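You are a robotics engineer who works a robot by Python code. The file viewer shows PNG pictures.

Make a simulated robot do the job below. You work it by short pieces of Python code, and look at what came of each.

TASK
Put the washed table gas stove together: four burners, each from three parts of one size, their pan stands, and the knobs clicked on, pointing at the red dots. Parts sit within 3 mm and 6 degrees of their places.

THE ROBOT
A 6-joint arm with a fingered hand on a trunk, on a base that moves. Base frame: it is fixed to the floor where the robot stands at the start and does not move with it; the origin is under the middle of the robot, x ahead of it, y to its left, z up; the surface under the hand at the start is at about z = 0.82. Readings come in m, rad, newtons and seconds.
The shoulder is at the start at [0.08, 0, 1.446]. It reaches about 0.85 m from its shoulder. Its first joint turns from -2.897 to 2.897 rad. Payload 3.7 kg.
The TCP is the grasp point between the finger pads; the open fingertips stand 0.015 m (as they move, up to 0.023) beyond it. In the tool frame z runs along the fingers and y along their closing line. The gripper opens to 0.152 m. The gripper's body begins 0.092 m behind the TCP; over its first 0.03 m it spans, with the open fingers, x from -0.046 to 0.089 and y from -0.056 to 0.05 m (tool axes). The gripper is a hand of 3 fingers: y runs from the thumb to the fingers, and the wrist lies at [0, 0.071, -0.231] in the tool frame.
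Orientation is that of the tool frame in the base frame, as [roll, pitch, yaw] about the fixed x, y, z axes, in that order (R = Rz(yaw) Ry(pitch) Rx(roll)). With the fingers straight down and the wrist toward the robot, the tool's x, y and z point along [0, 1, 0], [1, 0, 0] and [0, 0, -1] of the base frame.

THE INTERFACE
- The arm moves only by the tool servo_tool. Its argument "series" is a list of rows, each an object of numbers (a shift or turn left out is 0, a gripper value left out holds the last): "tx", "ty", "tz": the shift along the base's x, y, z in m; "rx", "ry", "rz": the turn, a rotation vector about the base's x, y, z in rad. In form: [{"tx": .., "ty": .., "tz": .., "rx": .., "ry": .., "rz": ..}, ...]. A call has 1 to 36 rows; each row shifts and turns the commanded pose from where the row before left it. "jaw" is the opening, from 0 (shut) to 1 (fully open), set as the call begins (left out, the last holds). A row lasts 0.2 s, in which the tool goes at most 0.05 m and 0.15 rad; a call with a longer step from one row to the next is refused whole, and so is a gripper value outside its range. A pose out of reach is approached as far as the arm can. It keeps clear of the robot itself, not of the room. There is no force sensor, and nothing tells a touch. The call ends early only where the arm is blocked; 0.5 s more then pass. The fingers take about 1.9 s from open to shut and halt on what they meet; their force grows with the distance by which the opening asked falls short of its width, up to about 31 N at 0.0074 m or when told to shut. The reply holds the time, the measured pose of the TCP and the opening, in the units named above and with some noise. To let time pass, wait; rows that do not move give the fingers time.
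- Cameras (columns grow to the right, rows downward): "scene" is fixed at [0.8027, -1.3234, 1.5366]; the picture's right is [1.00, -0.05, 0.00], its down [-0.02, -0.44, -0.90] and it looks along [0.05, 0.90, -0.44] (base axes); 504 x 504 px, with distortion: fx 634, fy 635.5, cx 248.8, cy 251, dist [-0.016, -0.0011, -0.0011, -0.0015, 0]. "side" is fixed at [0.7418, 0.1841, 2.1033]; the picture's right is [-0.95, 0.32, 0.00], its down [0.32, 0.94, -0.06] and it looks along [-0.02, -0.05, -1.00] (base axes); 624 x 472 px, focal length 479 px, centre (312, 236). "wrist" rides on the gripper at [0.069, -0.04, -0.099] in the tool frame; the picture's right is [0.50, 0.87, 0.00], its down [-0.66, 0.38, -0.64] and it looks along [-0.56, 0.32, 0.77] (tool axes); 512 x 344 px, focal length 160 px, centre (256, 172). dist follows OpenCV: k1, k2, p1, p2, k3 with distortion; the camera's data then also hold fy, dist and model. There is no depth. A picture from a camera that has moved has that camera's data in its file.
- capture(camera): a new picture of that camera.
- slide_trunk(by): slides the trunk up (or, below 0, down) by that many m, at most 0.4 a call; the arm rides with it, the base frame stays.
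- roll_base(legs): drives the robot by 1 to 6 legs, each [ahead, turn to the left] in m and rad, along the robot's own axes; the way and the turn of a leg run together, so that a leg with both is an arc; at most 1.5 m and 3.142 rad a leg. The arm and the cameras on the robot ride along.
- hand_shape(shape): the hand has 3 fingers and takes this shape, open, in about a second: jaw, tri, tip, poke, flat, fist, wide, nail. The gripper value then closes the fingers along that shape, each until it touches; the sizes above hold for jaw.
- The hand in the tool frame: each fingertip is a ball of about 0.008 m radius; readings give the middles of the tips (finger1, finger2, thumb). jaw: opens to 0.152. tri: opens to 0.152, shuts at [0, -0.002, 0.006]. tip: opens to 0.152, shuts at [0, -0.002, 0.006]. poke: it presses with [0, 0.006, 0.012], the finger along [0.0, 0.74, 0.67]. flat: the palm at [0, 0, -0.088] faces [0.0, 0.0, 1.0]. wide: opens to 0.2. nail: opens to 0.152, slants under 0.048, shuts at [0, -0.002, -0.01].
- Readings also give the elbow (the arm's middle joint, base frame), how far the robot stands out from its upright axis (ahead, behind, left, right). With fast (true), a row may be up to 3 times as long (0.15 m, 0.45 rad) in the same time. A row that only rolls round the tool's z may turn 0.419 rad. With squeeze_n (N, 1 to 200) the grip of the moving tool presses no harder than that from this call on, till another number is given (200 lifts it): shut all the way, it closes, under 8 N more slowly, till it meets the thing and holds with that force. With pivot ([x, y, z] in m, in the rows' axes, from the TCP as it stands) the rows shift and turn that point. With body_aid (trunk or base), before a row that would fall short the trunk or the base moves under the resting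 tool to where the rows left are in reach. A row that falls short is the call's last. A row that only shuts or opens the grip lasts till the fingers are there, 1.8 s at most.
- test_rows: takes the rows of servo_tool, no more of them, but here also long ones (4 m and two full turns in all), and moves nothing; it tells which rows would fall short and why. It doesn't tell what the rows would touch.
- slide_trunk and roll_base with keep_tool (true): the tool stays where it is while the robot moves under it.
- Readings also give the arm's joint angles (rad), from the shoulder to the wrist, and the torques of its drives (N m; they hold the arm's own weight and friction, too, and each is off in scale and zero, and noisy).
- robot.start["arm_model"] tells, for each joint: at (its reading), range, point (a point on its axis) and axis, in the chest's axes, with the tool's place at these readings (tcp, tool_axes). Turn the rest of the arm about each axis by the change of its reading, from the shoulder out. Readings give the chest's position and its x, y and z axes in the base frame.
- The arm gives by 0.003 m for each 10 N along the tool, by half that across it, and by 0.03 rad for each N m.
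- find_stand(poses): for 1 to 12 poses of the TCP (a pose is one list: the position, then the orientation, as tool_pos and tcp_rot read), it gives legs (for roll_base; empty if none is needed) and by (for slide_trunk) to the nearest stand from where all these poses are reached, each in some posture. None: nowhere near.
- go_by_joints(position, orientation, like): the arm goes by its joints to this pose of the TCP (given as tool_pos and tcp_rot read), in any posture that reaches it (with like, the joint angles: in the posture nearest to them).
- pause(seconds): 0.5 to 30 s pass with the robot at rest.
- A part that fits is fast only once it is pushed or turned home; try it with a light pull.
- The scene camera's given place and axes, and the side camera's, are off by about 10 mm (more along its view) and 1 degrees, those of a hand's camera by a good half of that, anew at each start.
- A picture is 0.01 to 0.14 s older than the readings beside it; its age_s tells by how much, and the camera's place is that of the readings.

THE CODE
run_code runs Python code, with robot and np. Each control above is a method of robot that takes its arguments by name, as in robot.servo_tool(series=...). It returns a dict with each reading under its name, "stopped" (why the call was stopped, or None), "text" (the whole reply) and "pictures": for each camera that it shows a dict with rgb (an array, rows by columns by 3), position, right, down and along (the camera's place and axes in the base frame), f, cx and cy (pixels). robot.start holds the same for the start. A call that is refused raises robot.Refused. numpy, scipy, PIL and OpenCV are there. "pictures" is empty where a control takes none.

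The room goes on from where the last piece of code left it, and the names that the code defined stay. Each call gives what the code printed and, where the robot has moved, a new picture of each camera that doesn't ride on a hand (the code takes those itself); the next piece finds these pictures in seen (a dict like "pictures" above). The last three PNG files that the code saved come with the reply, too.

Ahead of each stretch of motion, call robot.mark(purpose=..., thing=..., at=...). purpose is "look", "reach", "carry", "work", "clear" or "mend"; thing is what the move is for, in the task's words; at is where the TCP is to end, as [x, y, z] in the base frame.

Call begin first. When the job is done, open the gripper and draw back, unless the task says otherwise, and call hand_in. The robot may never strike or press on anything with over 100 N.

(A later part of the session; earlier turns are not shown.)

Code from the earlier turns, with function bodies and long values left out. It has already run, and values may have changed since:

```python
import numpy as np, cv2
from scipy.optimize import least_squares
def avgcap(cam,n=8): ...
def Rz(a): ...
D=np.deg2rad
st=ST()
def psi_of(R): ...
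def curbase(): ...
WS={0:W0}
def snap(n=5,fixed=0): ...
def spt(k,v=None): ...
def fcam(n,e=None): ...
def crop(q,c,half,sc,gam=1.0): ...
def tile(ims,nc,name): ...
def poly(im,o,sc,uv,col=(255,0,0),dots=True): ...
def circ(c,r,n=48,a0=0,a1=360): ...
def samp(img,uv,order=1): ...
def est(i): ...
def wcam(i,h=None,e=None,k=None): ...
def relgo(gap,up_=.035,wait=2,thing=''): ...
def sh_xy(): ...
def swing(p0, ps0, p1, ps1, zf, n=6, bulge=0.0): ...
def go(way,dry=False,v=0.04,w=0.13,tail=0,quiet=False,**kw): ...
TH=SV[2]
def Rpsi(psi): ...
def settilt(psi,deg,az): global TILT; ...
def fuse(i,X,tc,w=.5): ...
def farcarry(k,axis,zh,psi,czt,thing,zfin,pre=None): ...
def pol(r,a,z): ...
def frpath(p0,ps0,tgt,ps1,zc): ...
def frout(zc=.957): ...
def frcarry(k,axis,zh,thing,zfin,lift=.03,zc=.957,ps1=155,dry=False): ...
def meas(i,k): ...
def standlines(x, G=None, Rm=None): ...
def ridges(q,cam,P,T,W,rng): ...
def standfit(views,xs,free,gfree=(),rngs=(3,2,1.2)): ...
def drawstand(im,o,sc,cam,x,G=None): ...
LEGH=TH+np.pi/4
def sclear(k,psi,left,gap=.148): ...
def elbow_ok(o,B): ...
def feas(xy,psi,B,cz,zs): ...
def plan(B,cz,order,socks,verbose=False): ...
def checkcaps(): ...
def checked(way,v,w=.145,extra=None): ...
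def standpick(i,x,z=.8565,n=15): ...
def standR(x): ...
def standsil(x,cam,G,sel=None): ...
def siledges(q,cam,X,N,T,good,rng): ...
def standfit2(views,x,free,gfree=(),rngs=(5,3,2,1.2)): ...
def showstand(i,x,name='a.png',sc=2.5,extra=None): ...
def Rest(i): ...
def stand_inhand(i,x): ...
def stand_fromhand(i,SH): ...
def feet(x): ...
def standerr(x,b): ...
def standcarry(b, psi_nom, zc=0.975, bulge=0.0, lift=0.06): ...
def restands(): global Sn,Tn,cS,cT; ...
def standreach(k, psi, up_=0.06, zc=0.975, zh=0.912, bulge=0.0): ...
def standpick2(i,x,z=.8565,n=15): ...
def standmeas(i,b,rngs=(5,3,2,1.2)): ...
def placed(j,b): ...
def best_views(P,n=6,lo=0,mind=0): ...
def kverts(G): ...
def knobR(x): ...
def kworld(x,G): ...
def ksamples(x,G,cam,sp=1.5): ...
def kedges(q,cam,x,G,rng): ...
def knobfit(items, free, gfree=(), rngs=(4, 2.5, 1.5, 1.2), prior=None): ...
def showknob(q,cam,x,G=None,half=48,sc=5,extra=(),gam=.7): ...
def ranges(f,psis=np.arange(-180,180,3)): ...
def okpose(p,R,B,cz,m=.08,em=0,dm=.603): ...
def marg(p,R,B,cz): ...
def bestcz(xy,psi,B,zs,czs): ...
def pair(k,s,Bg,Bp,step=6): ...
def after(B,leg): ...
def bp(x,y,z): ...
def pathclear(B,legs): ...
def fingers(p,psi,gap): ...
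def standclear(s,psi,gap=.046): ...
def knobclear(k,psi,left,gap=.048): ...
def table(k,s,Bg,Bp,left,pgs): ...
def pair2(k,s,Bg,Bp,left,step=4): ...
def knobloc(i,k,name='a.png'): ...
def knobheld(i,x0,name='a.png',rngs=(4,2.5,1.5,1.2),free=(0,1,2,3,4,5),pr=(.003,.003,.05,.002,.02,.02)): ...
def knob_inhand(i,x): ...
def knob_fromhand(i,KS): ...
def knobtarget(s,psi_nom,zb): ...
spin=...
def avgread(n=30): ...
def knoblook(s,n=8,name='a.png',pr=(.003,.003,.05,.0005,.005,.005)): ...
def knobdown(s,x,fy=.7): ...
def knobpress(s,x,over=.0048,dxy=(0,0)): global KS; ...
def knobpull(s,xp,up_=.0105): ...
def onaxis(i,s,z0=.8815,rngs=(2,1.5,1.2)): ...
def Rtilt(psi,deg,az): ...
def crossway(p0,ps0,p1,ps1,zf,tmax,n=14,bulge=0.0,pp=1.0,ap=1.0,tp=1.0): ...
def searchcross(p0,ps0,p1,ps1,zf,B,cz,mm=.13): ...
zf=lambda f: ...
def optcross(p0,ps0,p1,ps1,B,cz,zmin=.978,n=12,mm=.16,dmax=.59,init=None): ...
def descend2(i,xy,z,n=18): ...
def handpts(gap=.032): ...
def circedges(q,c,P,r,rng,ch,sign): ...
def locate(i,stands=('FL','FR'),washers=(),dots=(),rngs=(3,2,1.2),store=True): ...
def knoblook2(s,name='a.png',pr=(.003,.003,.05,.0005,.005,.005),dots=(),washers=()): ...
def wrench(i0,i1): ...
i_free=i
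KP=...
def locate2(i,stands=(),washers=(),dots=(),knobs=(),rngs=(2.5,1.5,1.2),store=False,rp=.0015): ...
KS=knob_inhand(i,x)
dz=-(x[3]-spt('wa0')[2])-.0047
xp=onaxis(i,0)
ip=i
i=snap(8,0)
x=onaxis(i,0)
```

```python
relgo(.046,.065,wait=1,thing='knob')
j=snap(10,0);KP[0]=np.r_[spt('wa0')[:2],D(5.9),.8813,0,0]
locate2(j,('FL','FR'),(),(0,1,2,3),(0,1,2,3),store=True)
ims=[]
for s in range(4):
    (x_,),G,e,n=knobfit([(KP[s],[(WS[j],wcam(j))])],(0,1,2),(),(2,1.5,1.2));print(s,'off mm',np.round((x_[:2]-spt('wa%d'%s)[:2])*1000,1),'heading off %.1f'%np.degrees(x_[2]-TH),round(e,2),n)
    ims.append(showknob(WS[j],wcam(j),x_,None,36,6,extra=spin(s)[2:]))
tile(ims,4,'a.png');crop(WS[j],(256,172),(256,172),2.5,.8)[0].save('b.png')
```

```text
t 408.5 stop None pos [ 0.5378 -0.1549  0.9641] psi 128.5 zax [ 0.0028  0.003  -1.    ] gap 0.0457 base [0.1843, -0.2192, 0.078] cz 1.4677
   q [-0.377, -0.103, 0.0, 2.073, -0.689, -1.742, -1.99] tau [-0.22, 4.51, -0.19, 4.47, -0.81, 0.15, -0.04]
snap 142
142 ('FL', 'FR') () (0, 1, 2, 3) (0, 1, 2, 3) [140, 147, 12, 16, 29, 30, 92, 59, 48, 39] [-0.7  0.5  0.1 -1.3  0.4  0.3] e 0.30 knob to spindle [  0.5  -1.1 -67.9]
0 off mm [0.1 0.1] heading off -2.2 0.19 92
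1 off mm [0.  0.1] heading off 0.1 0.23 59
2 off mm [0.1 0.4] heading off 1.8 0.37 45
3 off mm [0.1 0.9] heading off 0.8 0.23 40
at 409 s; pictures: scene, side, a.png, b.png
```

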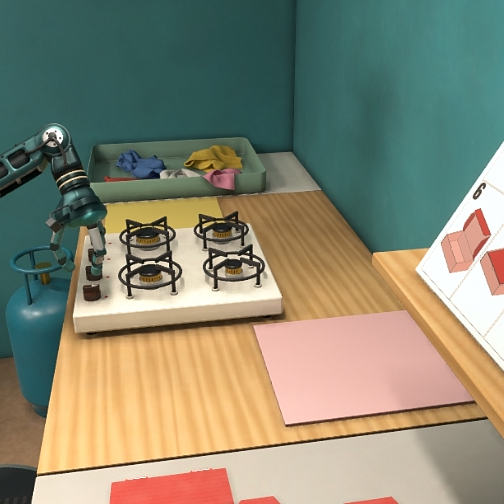

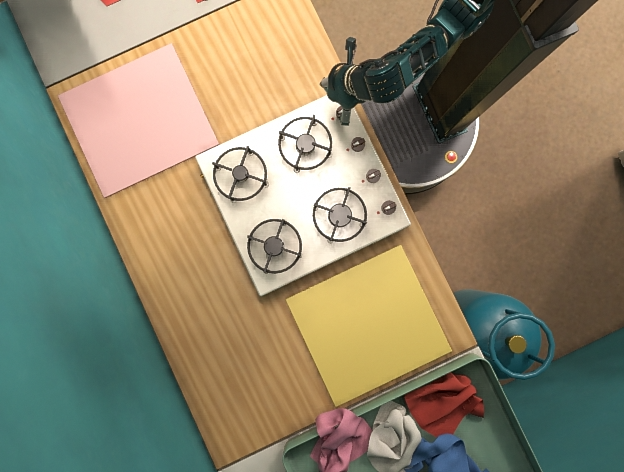

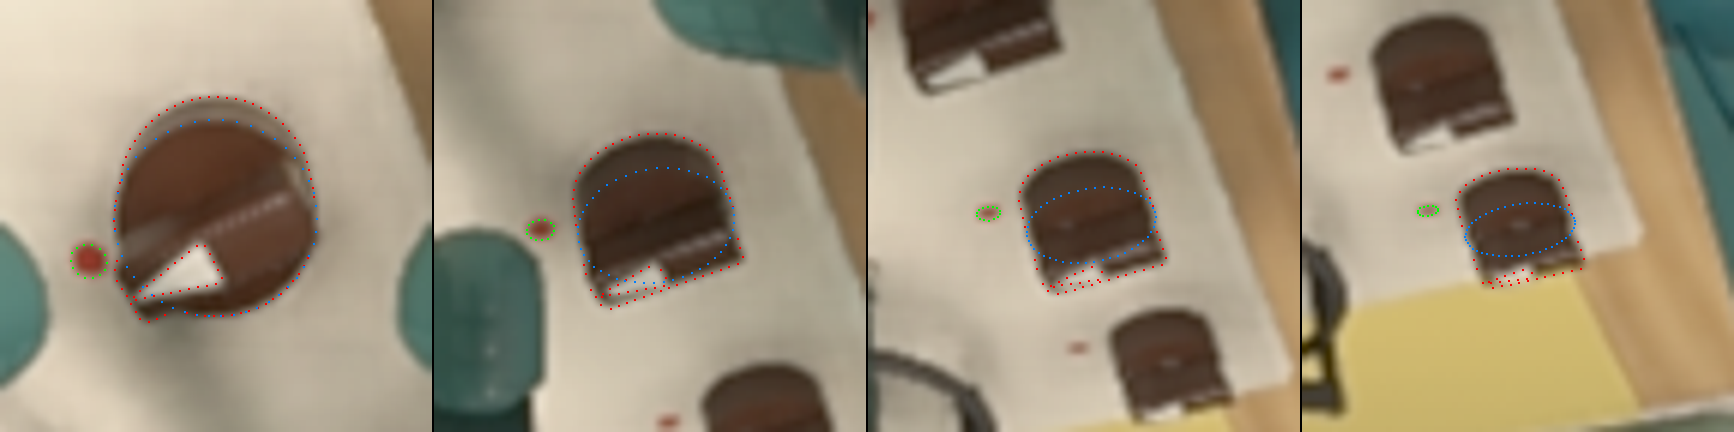

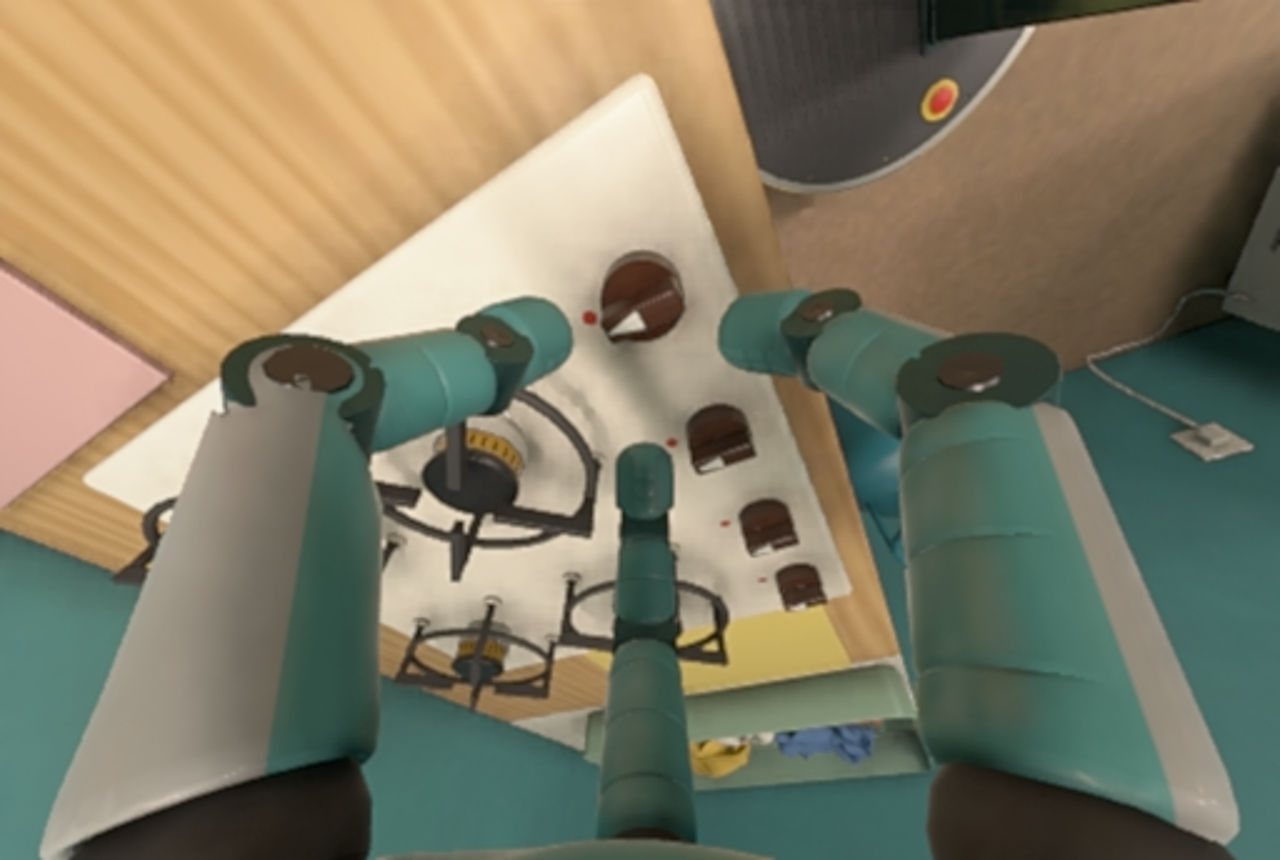

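```python
Bd,cz=curbase();p0=st.p.copy();ps0=psi_of(st.R)
p1=np.r_[sh_xy()+.285*np.array([np.cos(D(-42)),np.sin(D(-42))]),1.02]
way=swing(p0,ps0,p1,100,lambda f:p0[2]+(p1[2]-p0[2])*f**.7,5);assert checked(way,.04)
robot.mark(purpose='clear',thing='gas stove',at=[float(v) for v in p1])
go(way,v=.04,jaw=1.0,squeeze_n=200,tail=1)
Sn=avgcap('scene',14);Tn=avgcap('side',14);cS=fcam('S');cT=fcam('T')
bs=('FL','FR','BL','BR')
xs,G,e,n=standfit([(Sn,cS),(Tn,cT)],[np.r_[spt(b)[:2],LEGH-np.pi/2,.880] for b in bs],(0,1,2,3))
for b,x_ in zip(bs,xs): print(b,'stand off mm',np.round((x_[:2]-spt(b)[:2])*1000,1),'yaw %.1f'%np.degrees(x_[2]-LEGH+np.pi/2),'z %.4f'%x_[3])
try: checkcaps()
except Exception as ex: print('checkcaps',ex)
crop(Sn,(178,272),(112,68),5,.9)[0].save('b.png');crop(Tn,(303,190),(115,110),4.5,1.0)[0].save('c.png')
```

```text
n=8 minmargin 0.24 elbowz 1.125 maxdq 0.15 dmax 0.370 every row is in reach
t 410.7 stop None pos [ 0.4786 -0.4079  1.0131] psi 100.1 zax [-0.0006  0.0035 -1.    ] gap 0.15 base [0.1843, -0.2192, 0.078] cz 1.4669
   q [0.641, -0.094, 0.0, 2.265, -0.494, -1.649, -2.482] tau [-0.22, 4.08, -0.08, 4.38, -0.7, 0.47, 0.04]
!! err [ 0.0028 -0.0042 -0.0069] None
FL stand off mm [-0.8 -0.8] yaw 0.1 z 0.8795
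FR stand off mm [-0.1 -0.7] yaw 0.1 z 0.8798
BL stand off mm [-0.7  0.6] yaw 0.1 z 0.8799
BR stand off mm [ 1.1 -0.4] yaw 0.0 z 0.8801
BR off mm [-1.6 -2.5] top 0.9207 R 0.0189 0.24
FL off mm [-0.6  1.9] top 0.9198 R 0.0299 0.24
FR off mm [-1.5  0.4] top 0.9205 R 0.0239 0.23
BL off mm [0.5 0.3] top 0.9203 R 0.0249 0.5
at 411 s; pictures: scene, side, b.png, c.png
```

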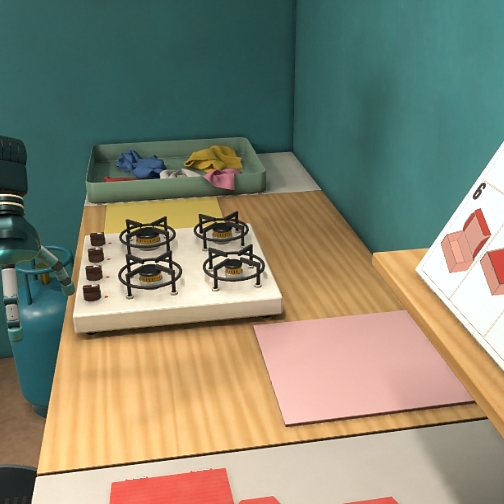

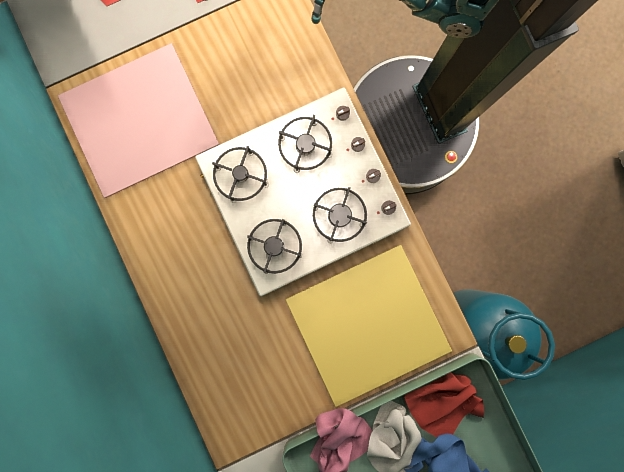

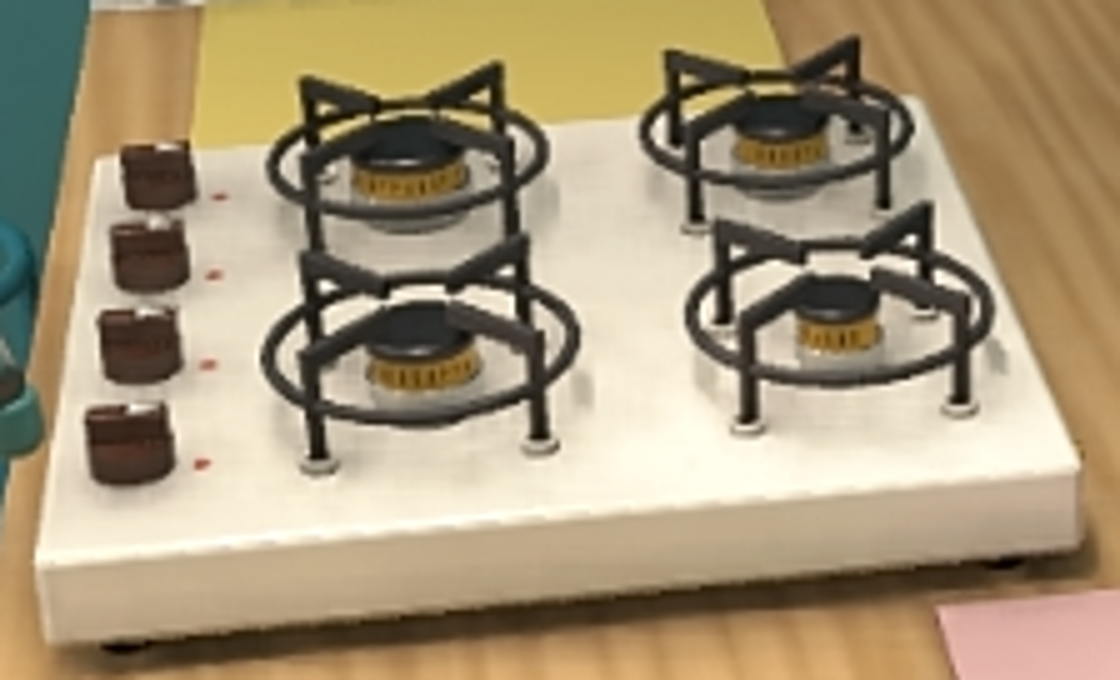

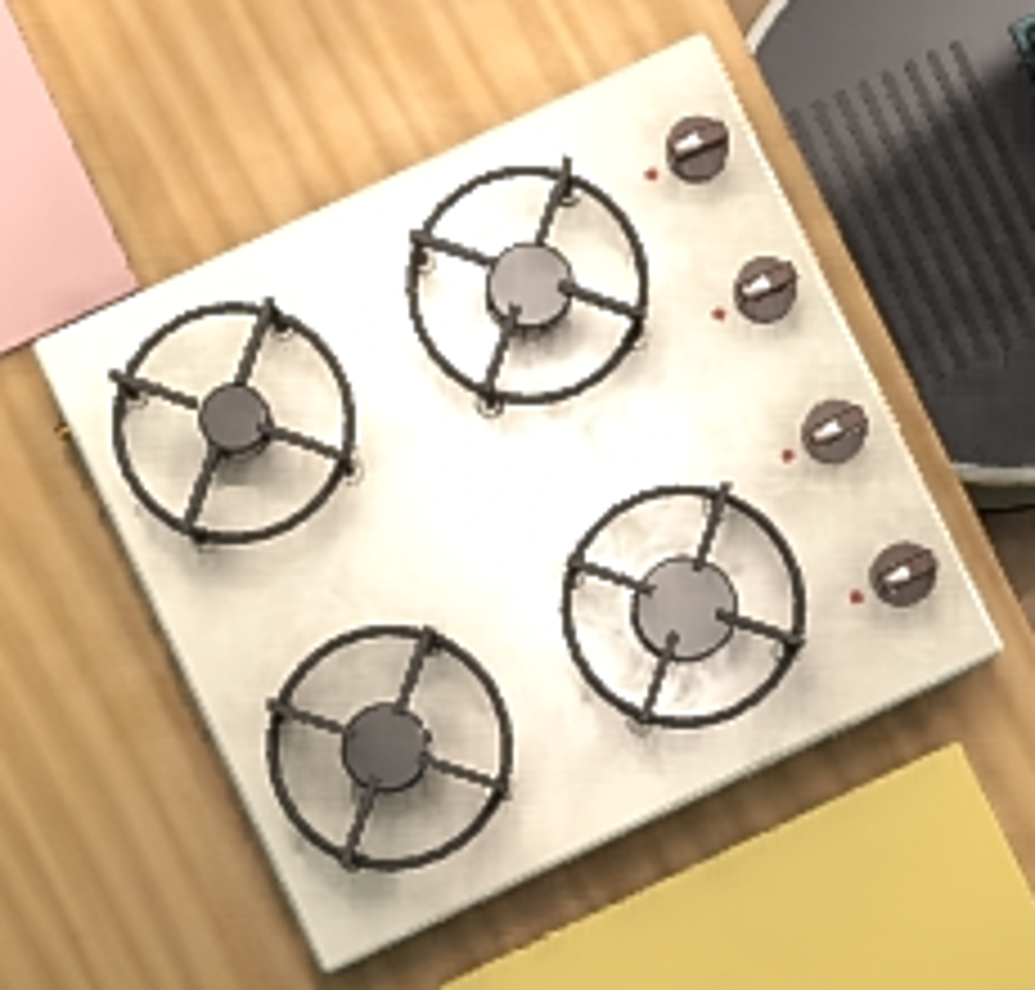

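```python
ims=[]
for b,js,R in (('BR',(86,87,88,89),.019),('FR',(92,93,94,95),.024),('BL',(98,99,100,101),.024),('FL',(104,105,106,107),.030)):
    for j_ in js:
        c=wcam(j_);P=np.r_[spt(b)[:2],.9185];im,o=crop(WS[j_],c.proj(P-[0,0,.008]),56,4,.6)
        poly(im,o,4,c.proj(circ(P,R,60)),(255,0,0));poly(im,o,4,c.proj(circ(P-[0,0,.004],R,30)),(0,255,0));ims.append(im)
tile(ims,4,'a.png')
```

```text
at 411 s; pictures: a.png
```

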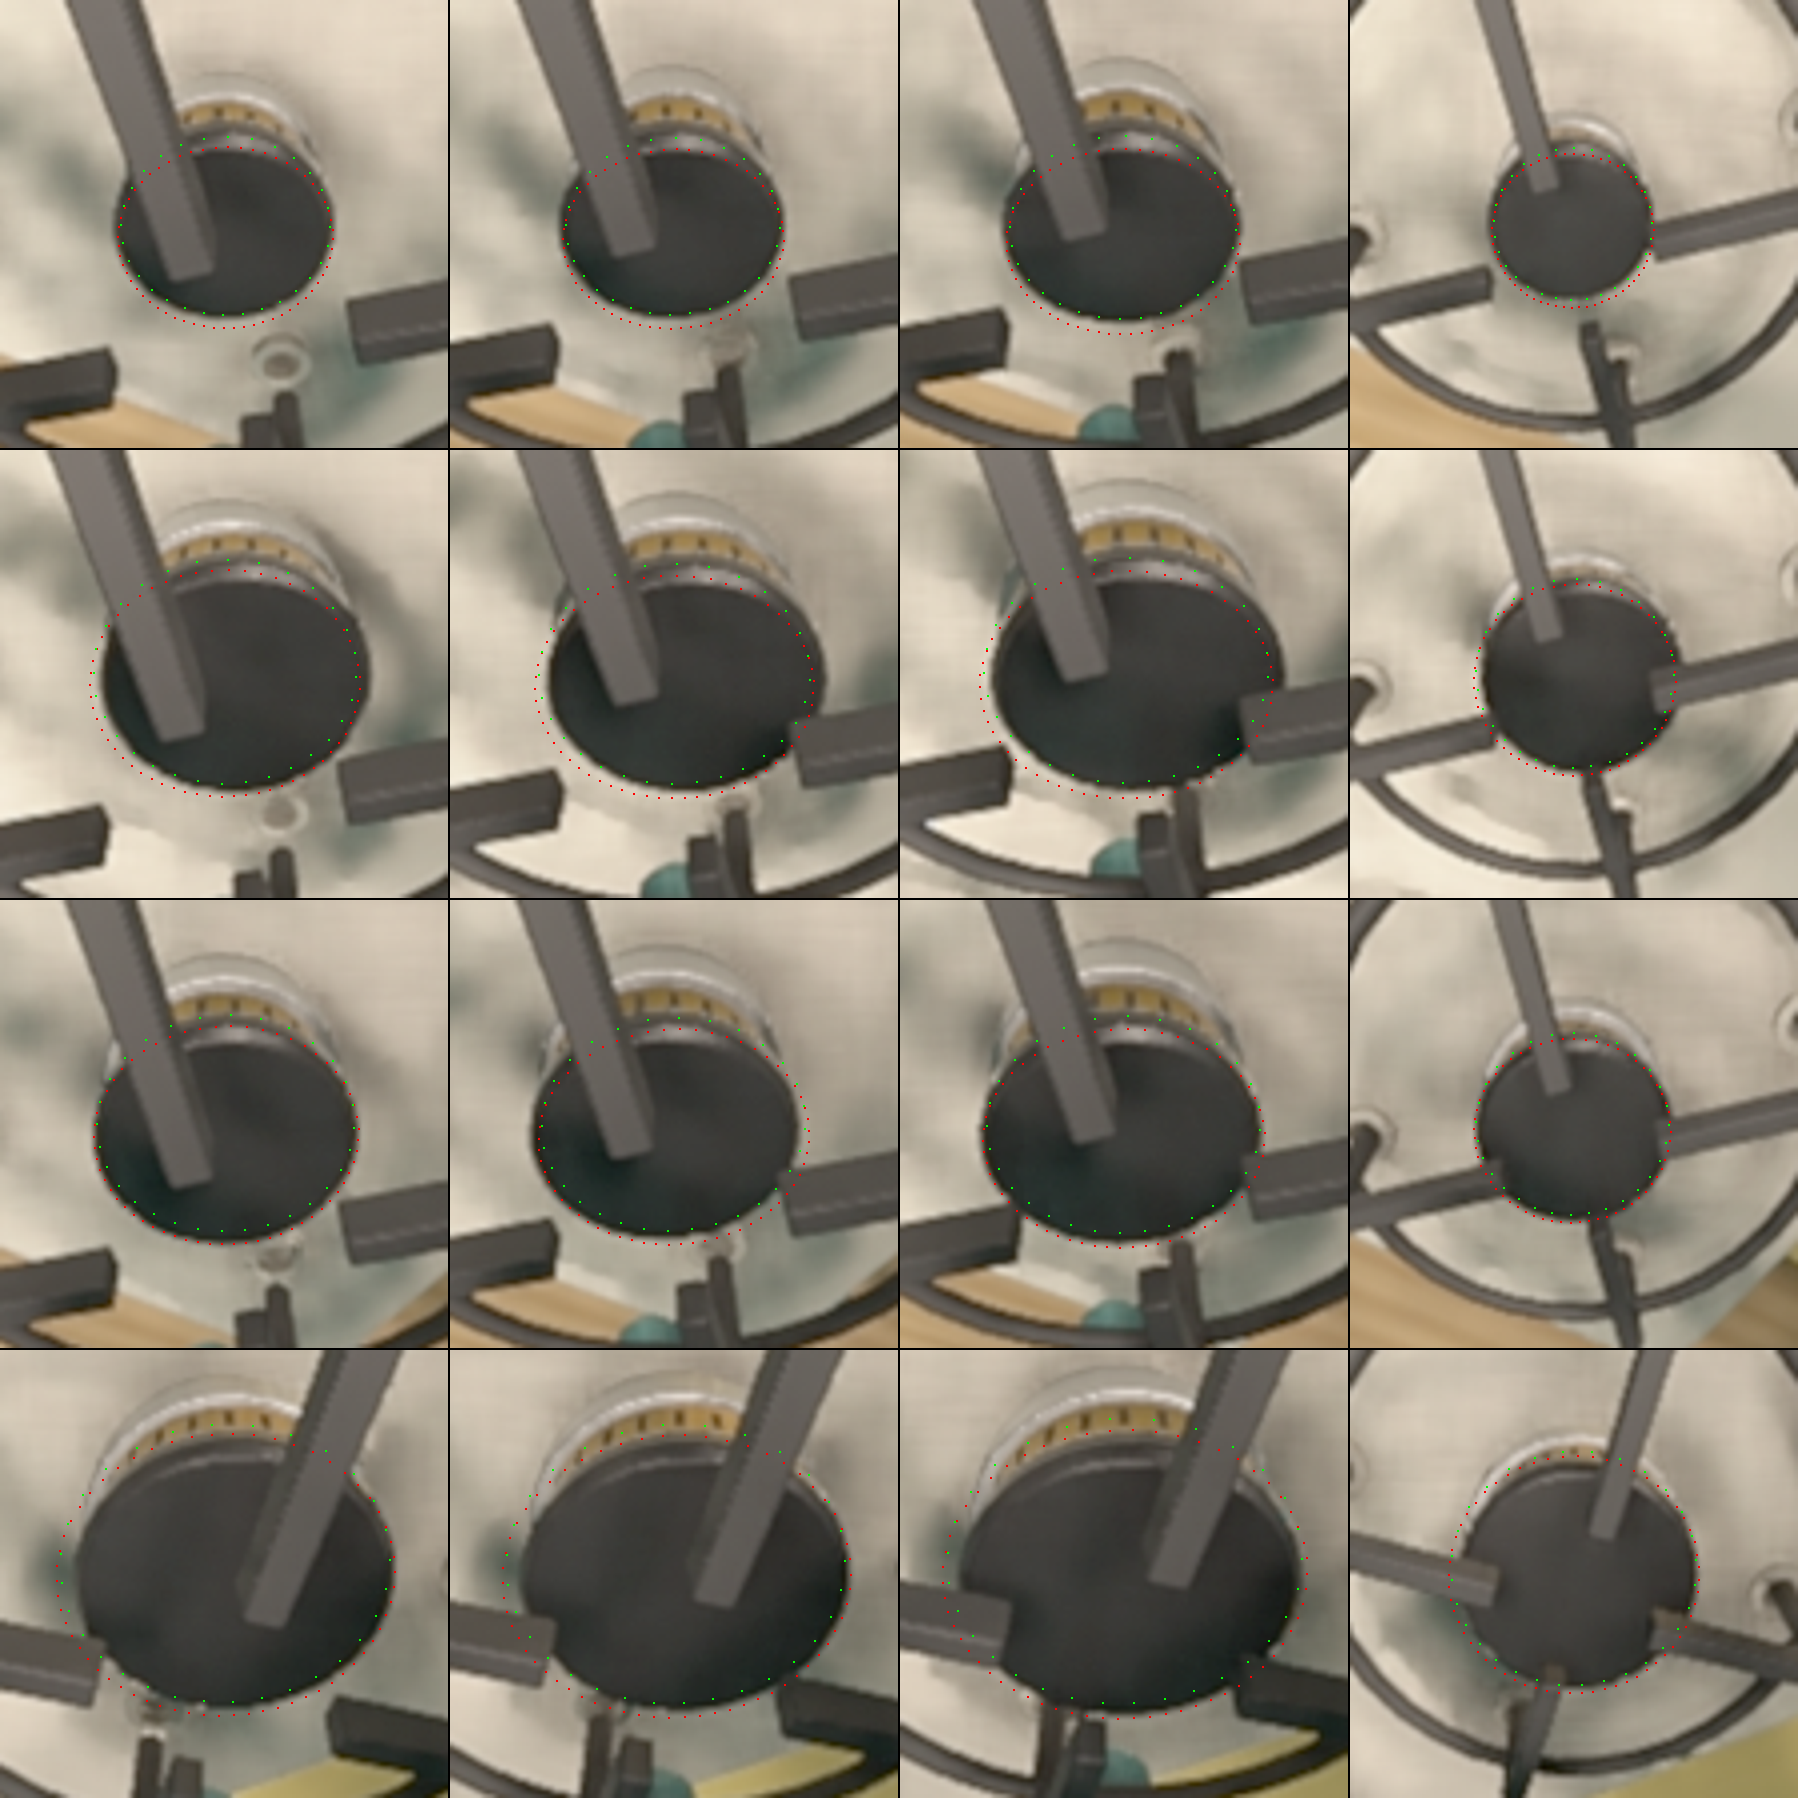

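```python
def capfit(b,js,R):
    x=np.r_[spt(b)[:2],.9175,R]
    for rng in (4,2.5,1.5):
        E=[]
        for j_ in js:
            q=WS[j_];c=wcam(j_);a=np.arange(0,360,6);u=np.stack([np.cos(D(a)),np.sin(D(a)),0*a],1);v=x[:3]-c.pos;v=v[:2]/np.linalg.norm(v[:2]);u=u[u[:,:2]@v>-.05]
            X=x[:3]+x[3]*u;uv=c.proj(X);tg=c.proj(X+1e-4*np.cross([0,0,1.],u))-uv;n=np.stack([tg[:,1],-tg[:,0]],1);n/=np.linalg.norm(n,axis=1,keepdims=True);n*=np.sign((n*(c.proj(X+1e-4*u)-uv)).sum(1))[:,None]
            ss=np.arange(-rng-1,rng+1.01,.1);pr=samp(q['f32'],uv[:,None]+ss[None,:,None]*n[:,None],1)[...,1];g=pr[:,10:]-pr[:,:-10];k=g.argmax(1);ok=(k>0)&(k<g.shape[1]-1)&(g.max(1)>25)&(pr[:,0]<70)
            E.append((c,u[ok],(uv+ss[5:-5][k][:,None]*n)[ok],n[ok]))
        o=least_squares(lambda y:np.r_[np.concatenate([((c.proj(y[:3]+y[3]*u)-e)*n).sum(1) for c,u,e,n in E]),(y[2]-.9175)/.0005],x,loss='cauchy',f_scale=.4,x_scale=.001);x=o.x
    d=(x[:2]-spt(b)[:2])*1000;print(b,'off mm',d.round(1),'= %.1f'%np.linalg.norm(d),'z %.4f R %.4f'%(x[2],x[3]),'e %.2f'%np.median(np.abs(o.fun)),len(o.fun))
for b,js,R in (('BR',(86,87,88,89),.019),('FR',(92,93,94,95),.0235),('BL',(98,100,101),.0235),('FL',(104,106,107),.028)): capfit(b,js,R)
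```

```text
BR off mm [-1.3 -1.3] = 1.9 z 0.9174 R 0.0194 e 0.20 118
FR off mm [-0.8  1.7] = 1.9 z 0.9160 R 0.0244 e 0.21 106
BL off mm [ 0.1 -0.1] = 0.1 z 0.9175 R 0.0244 e 0.34 78
FL off mm [-0.7  0.5] = 0.9 z 0.9176 R 0.0292 e 0.26 54
at 411 s; pictures: none, as the robot has not moved
```

Request:
hand_in()

```text
Handed in.
```

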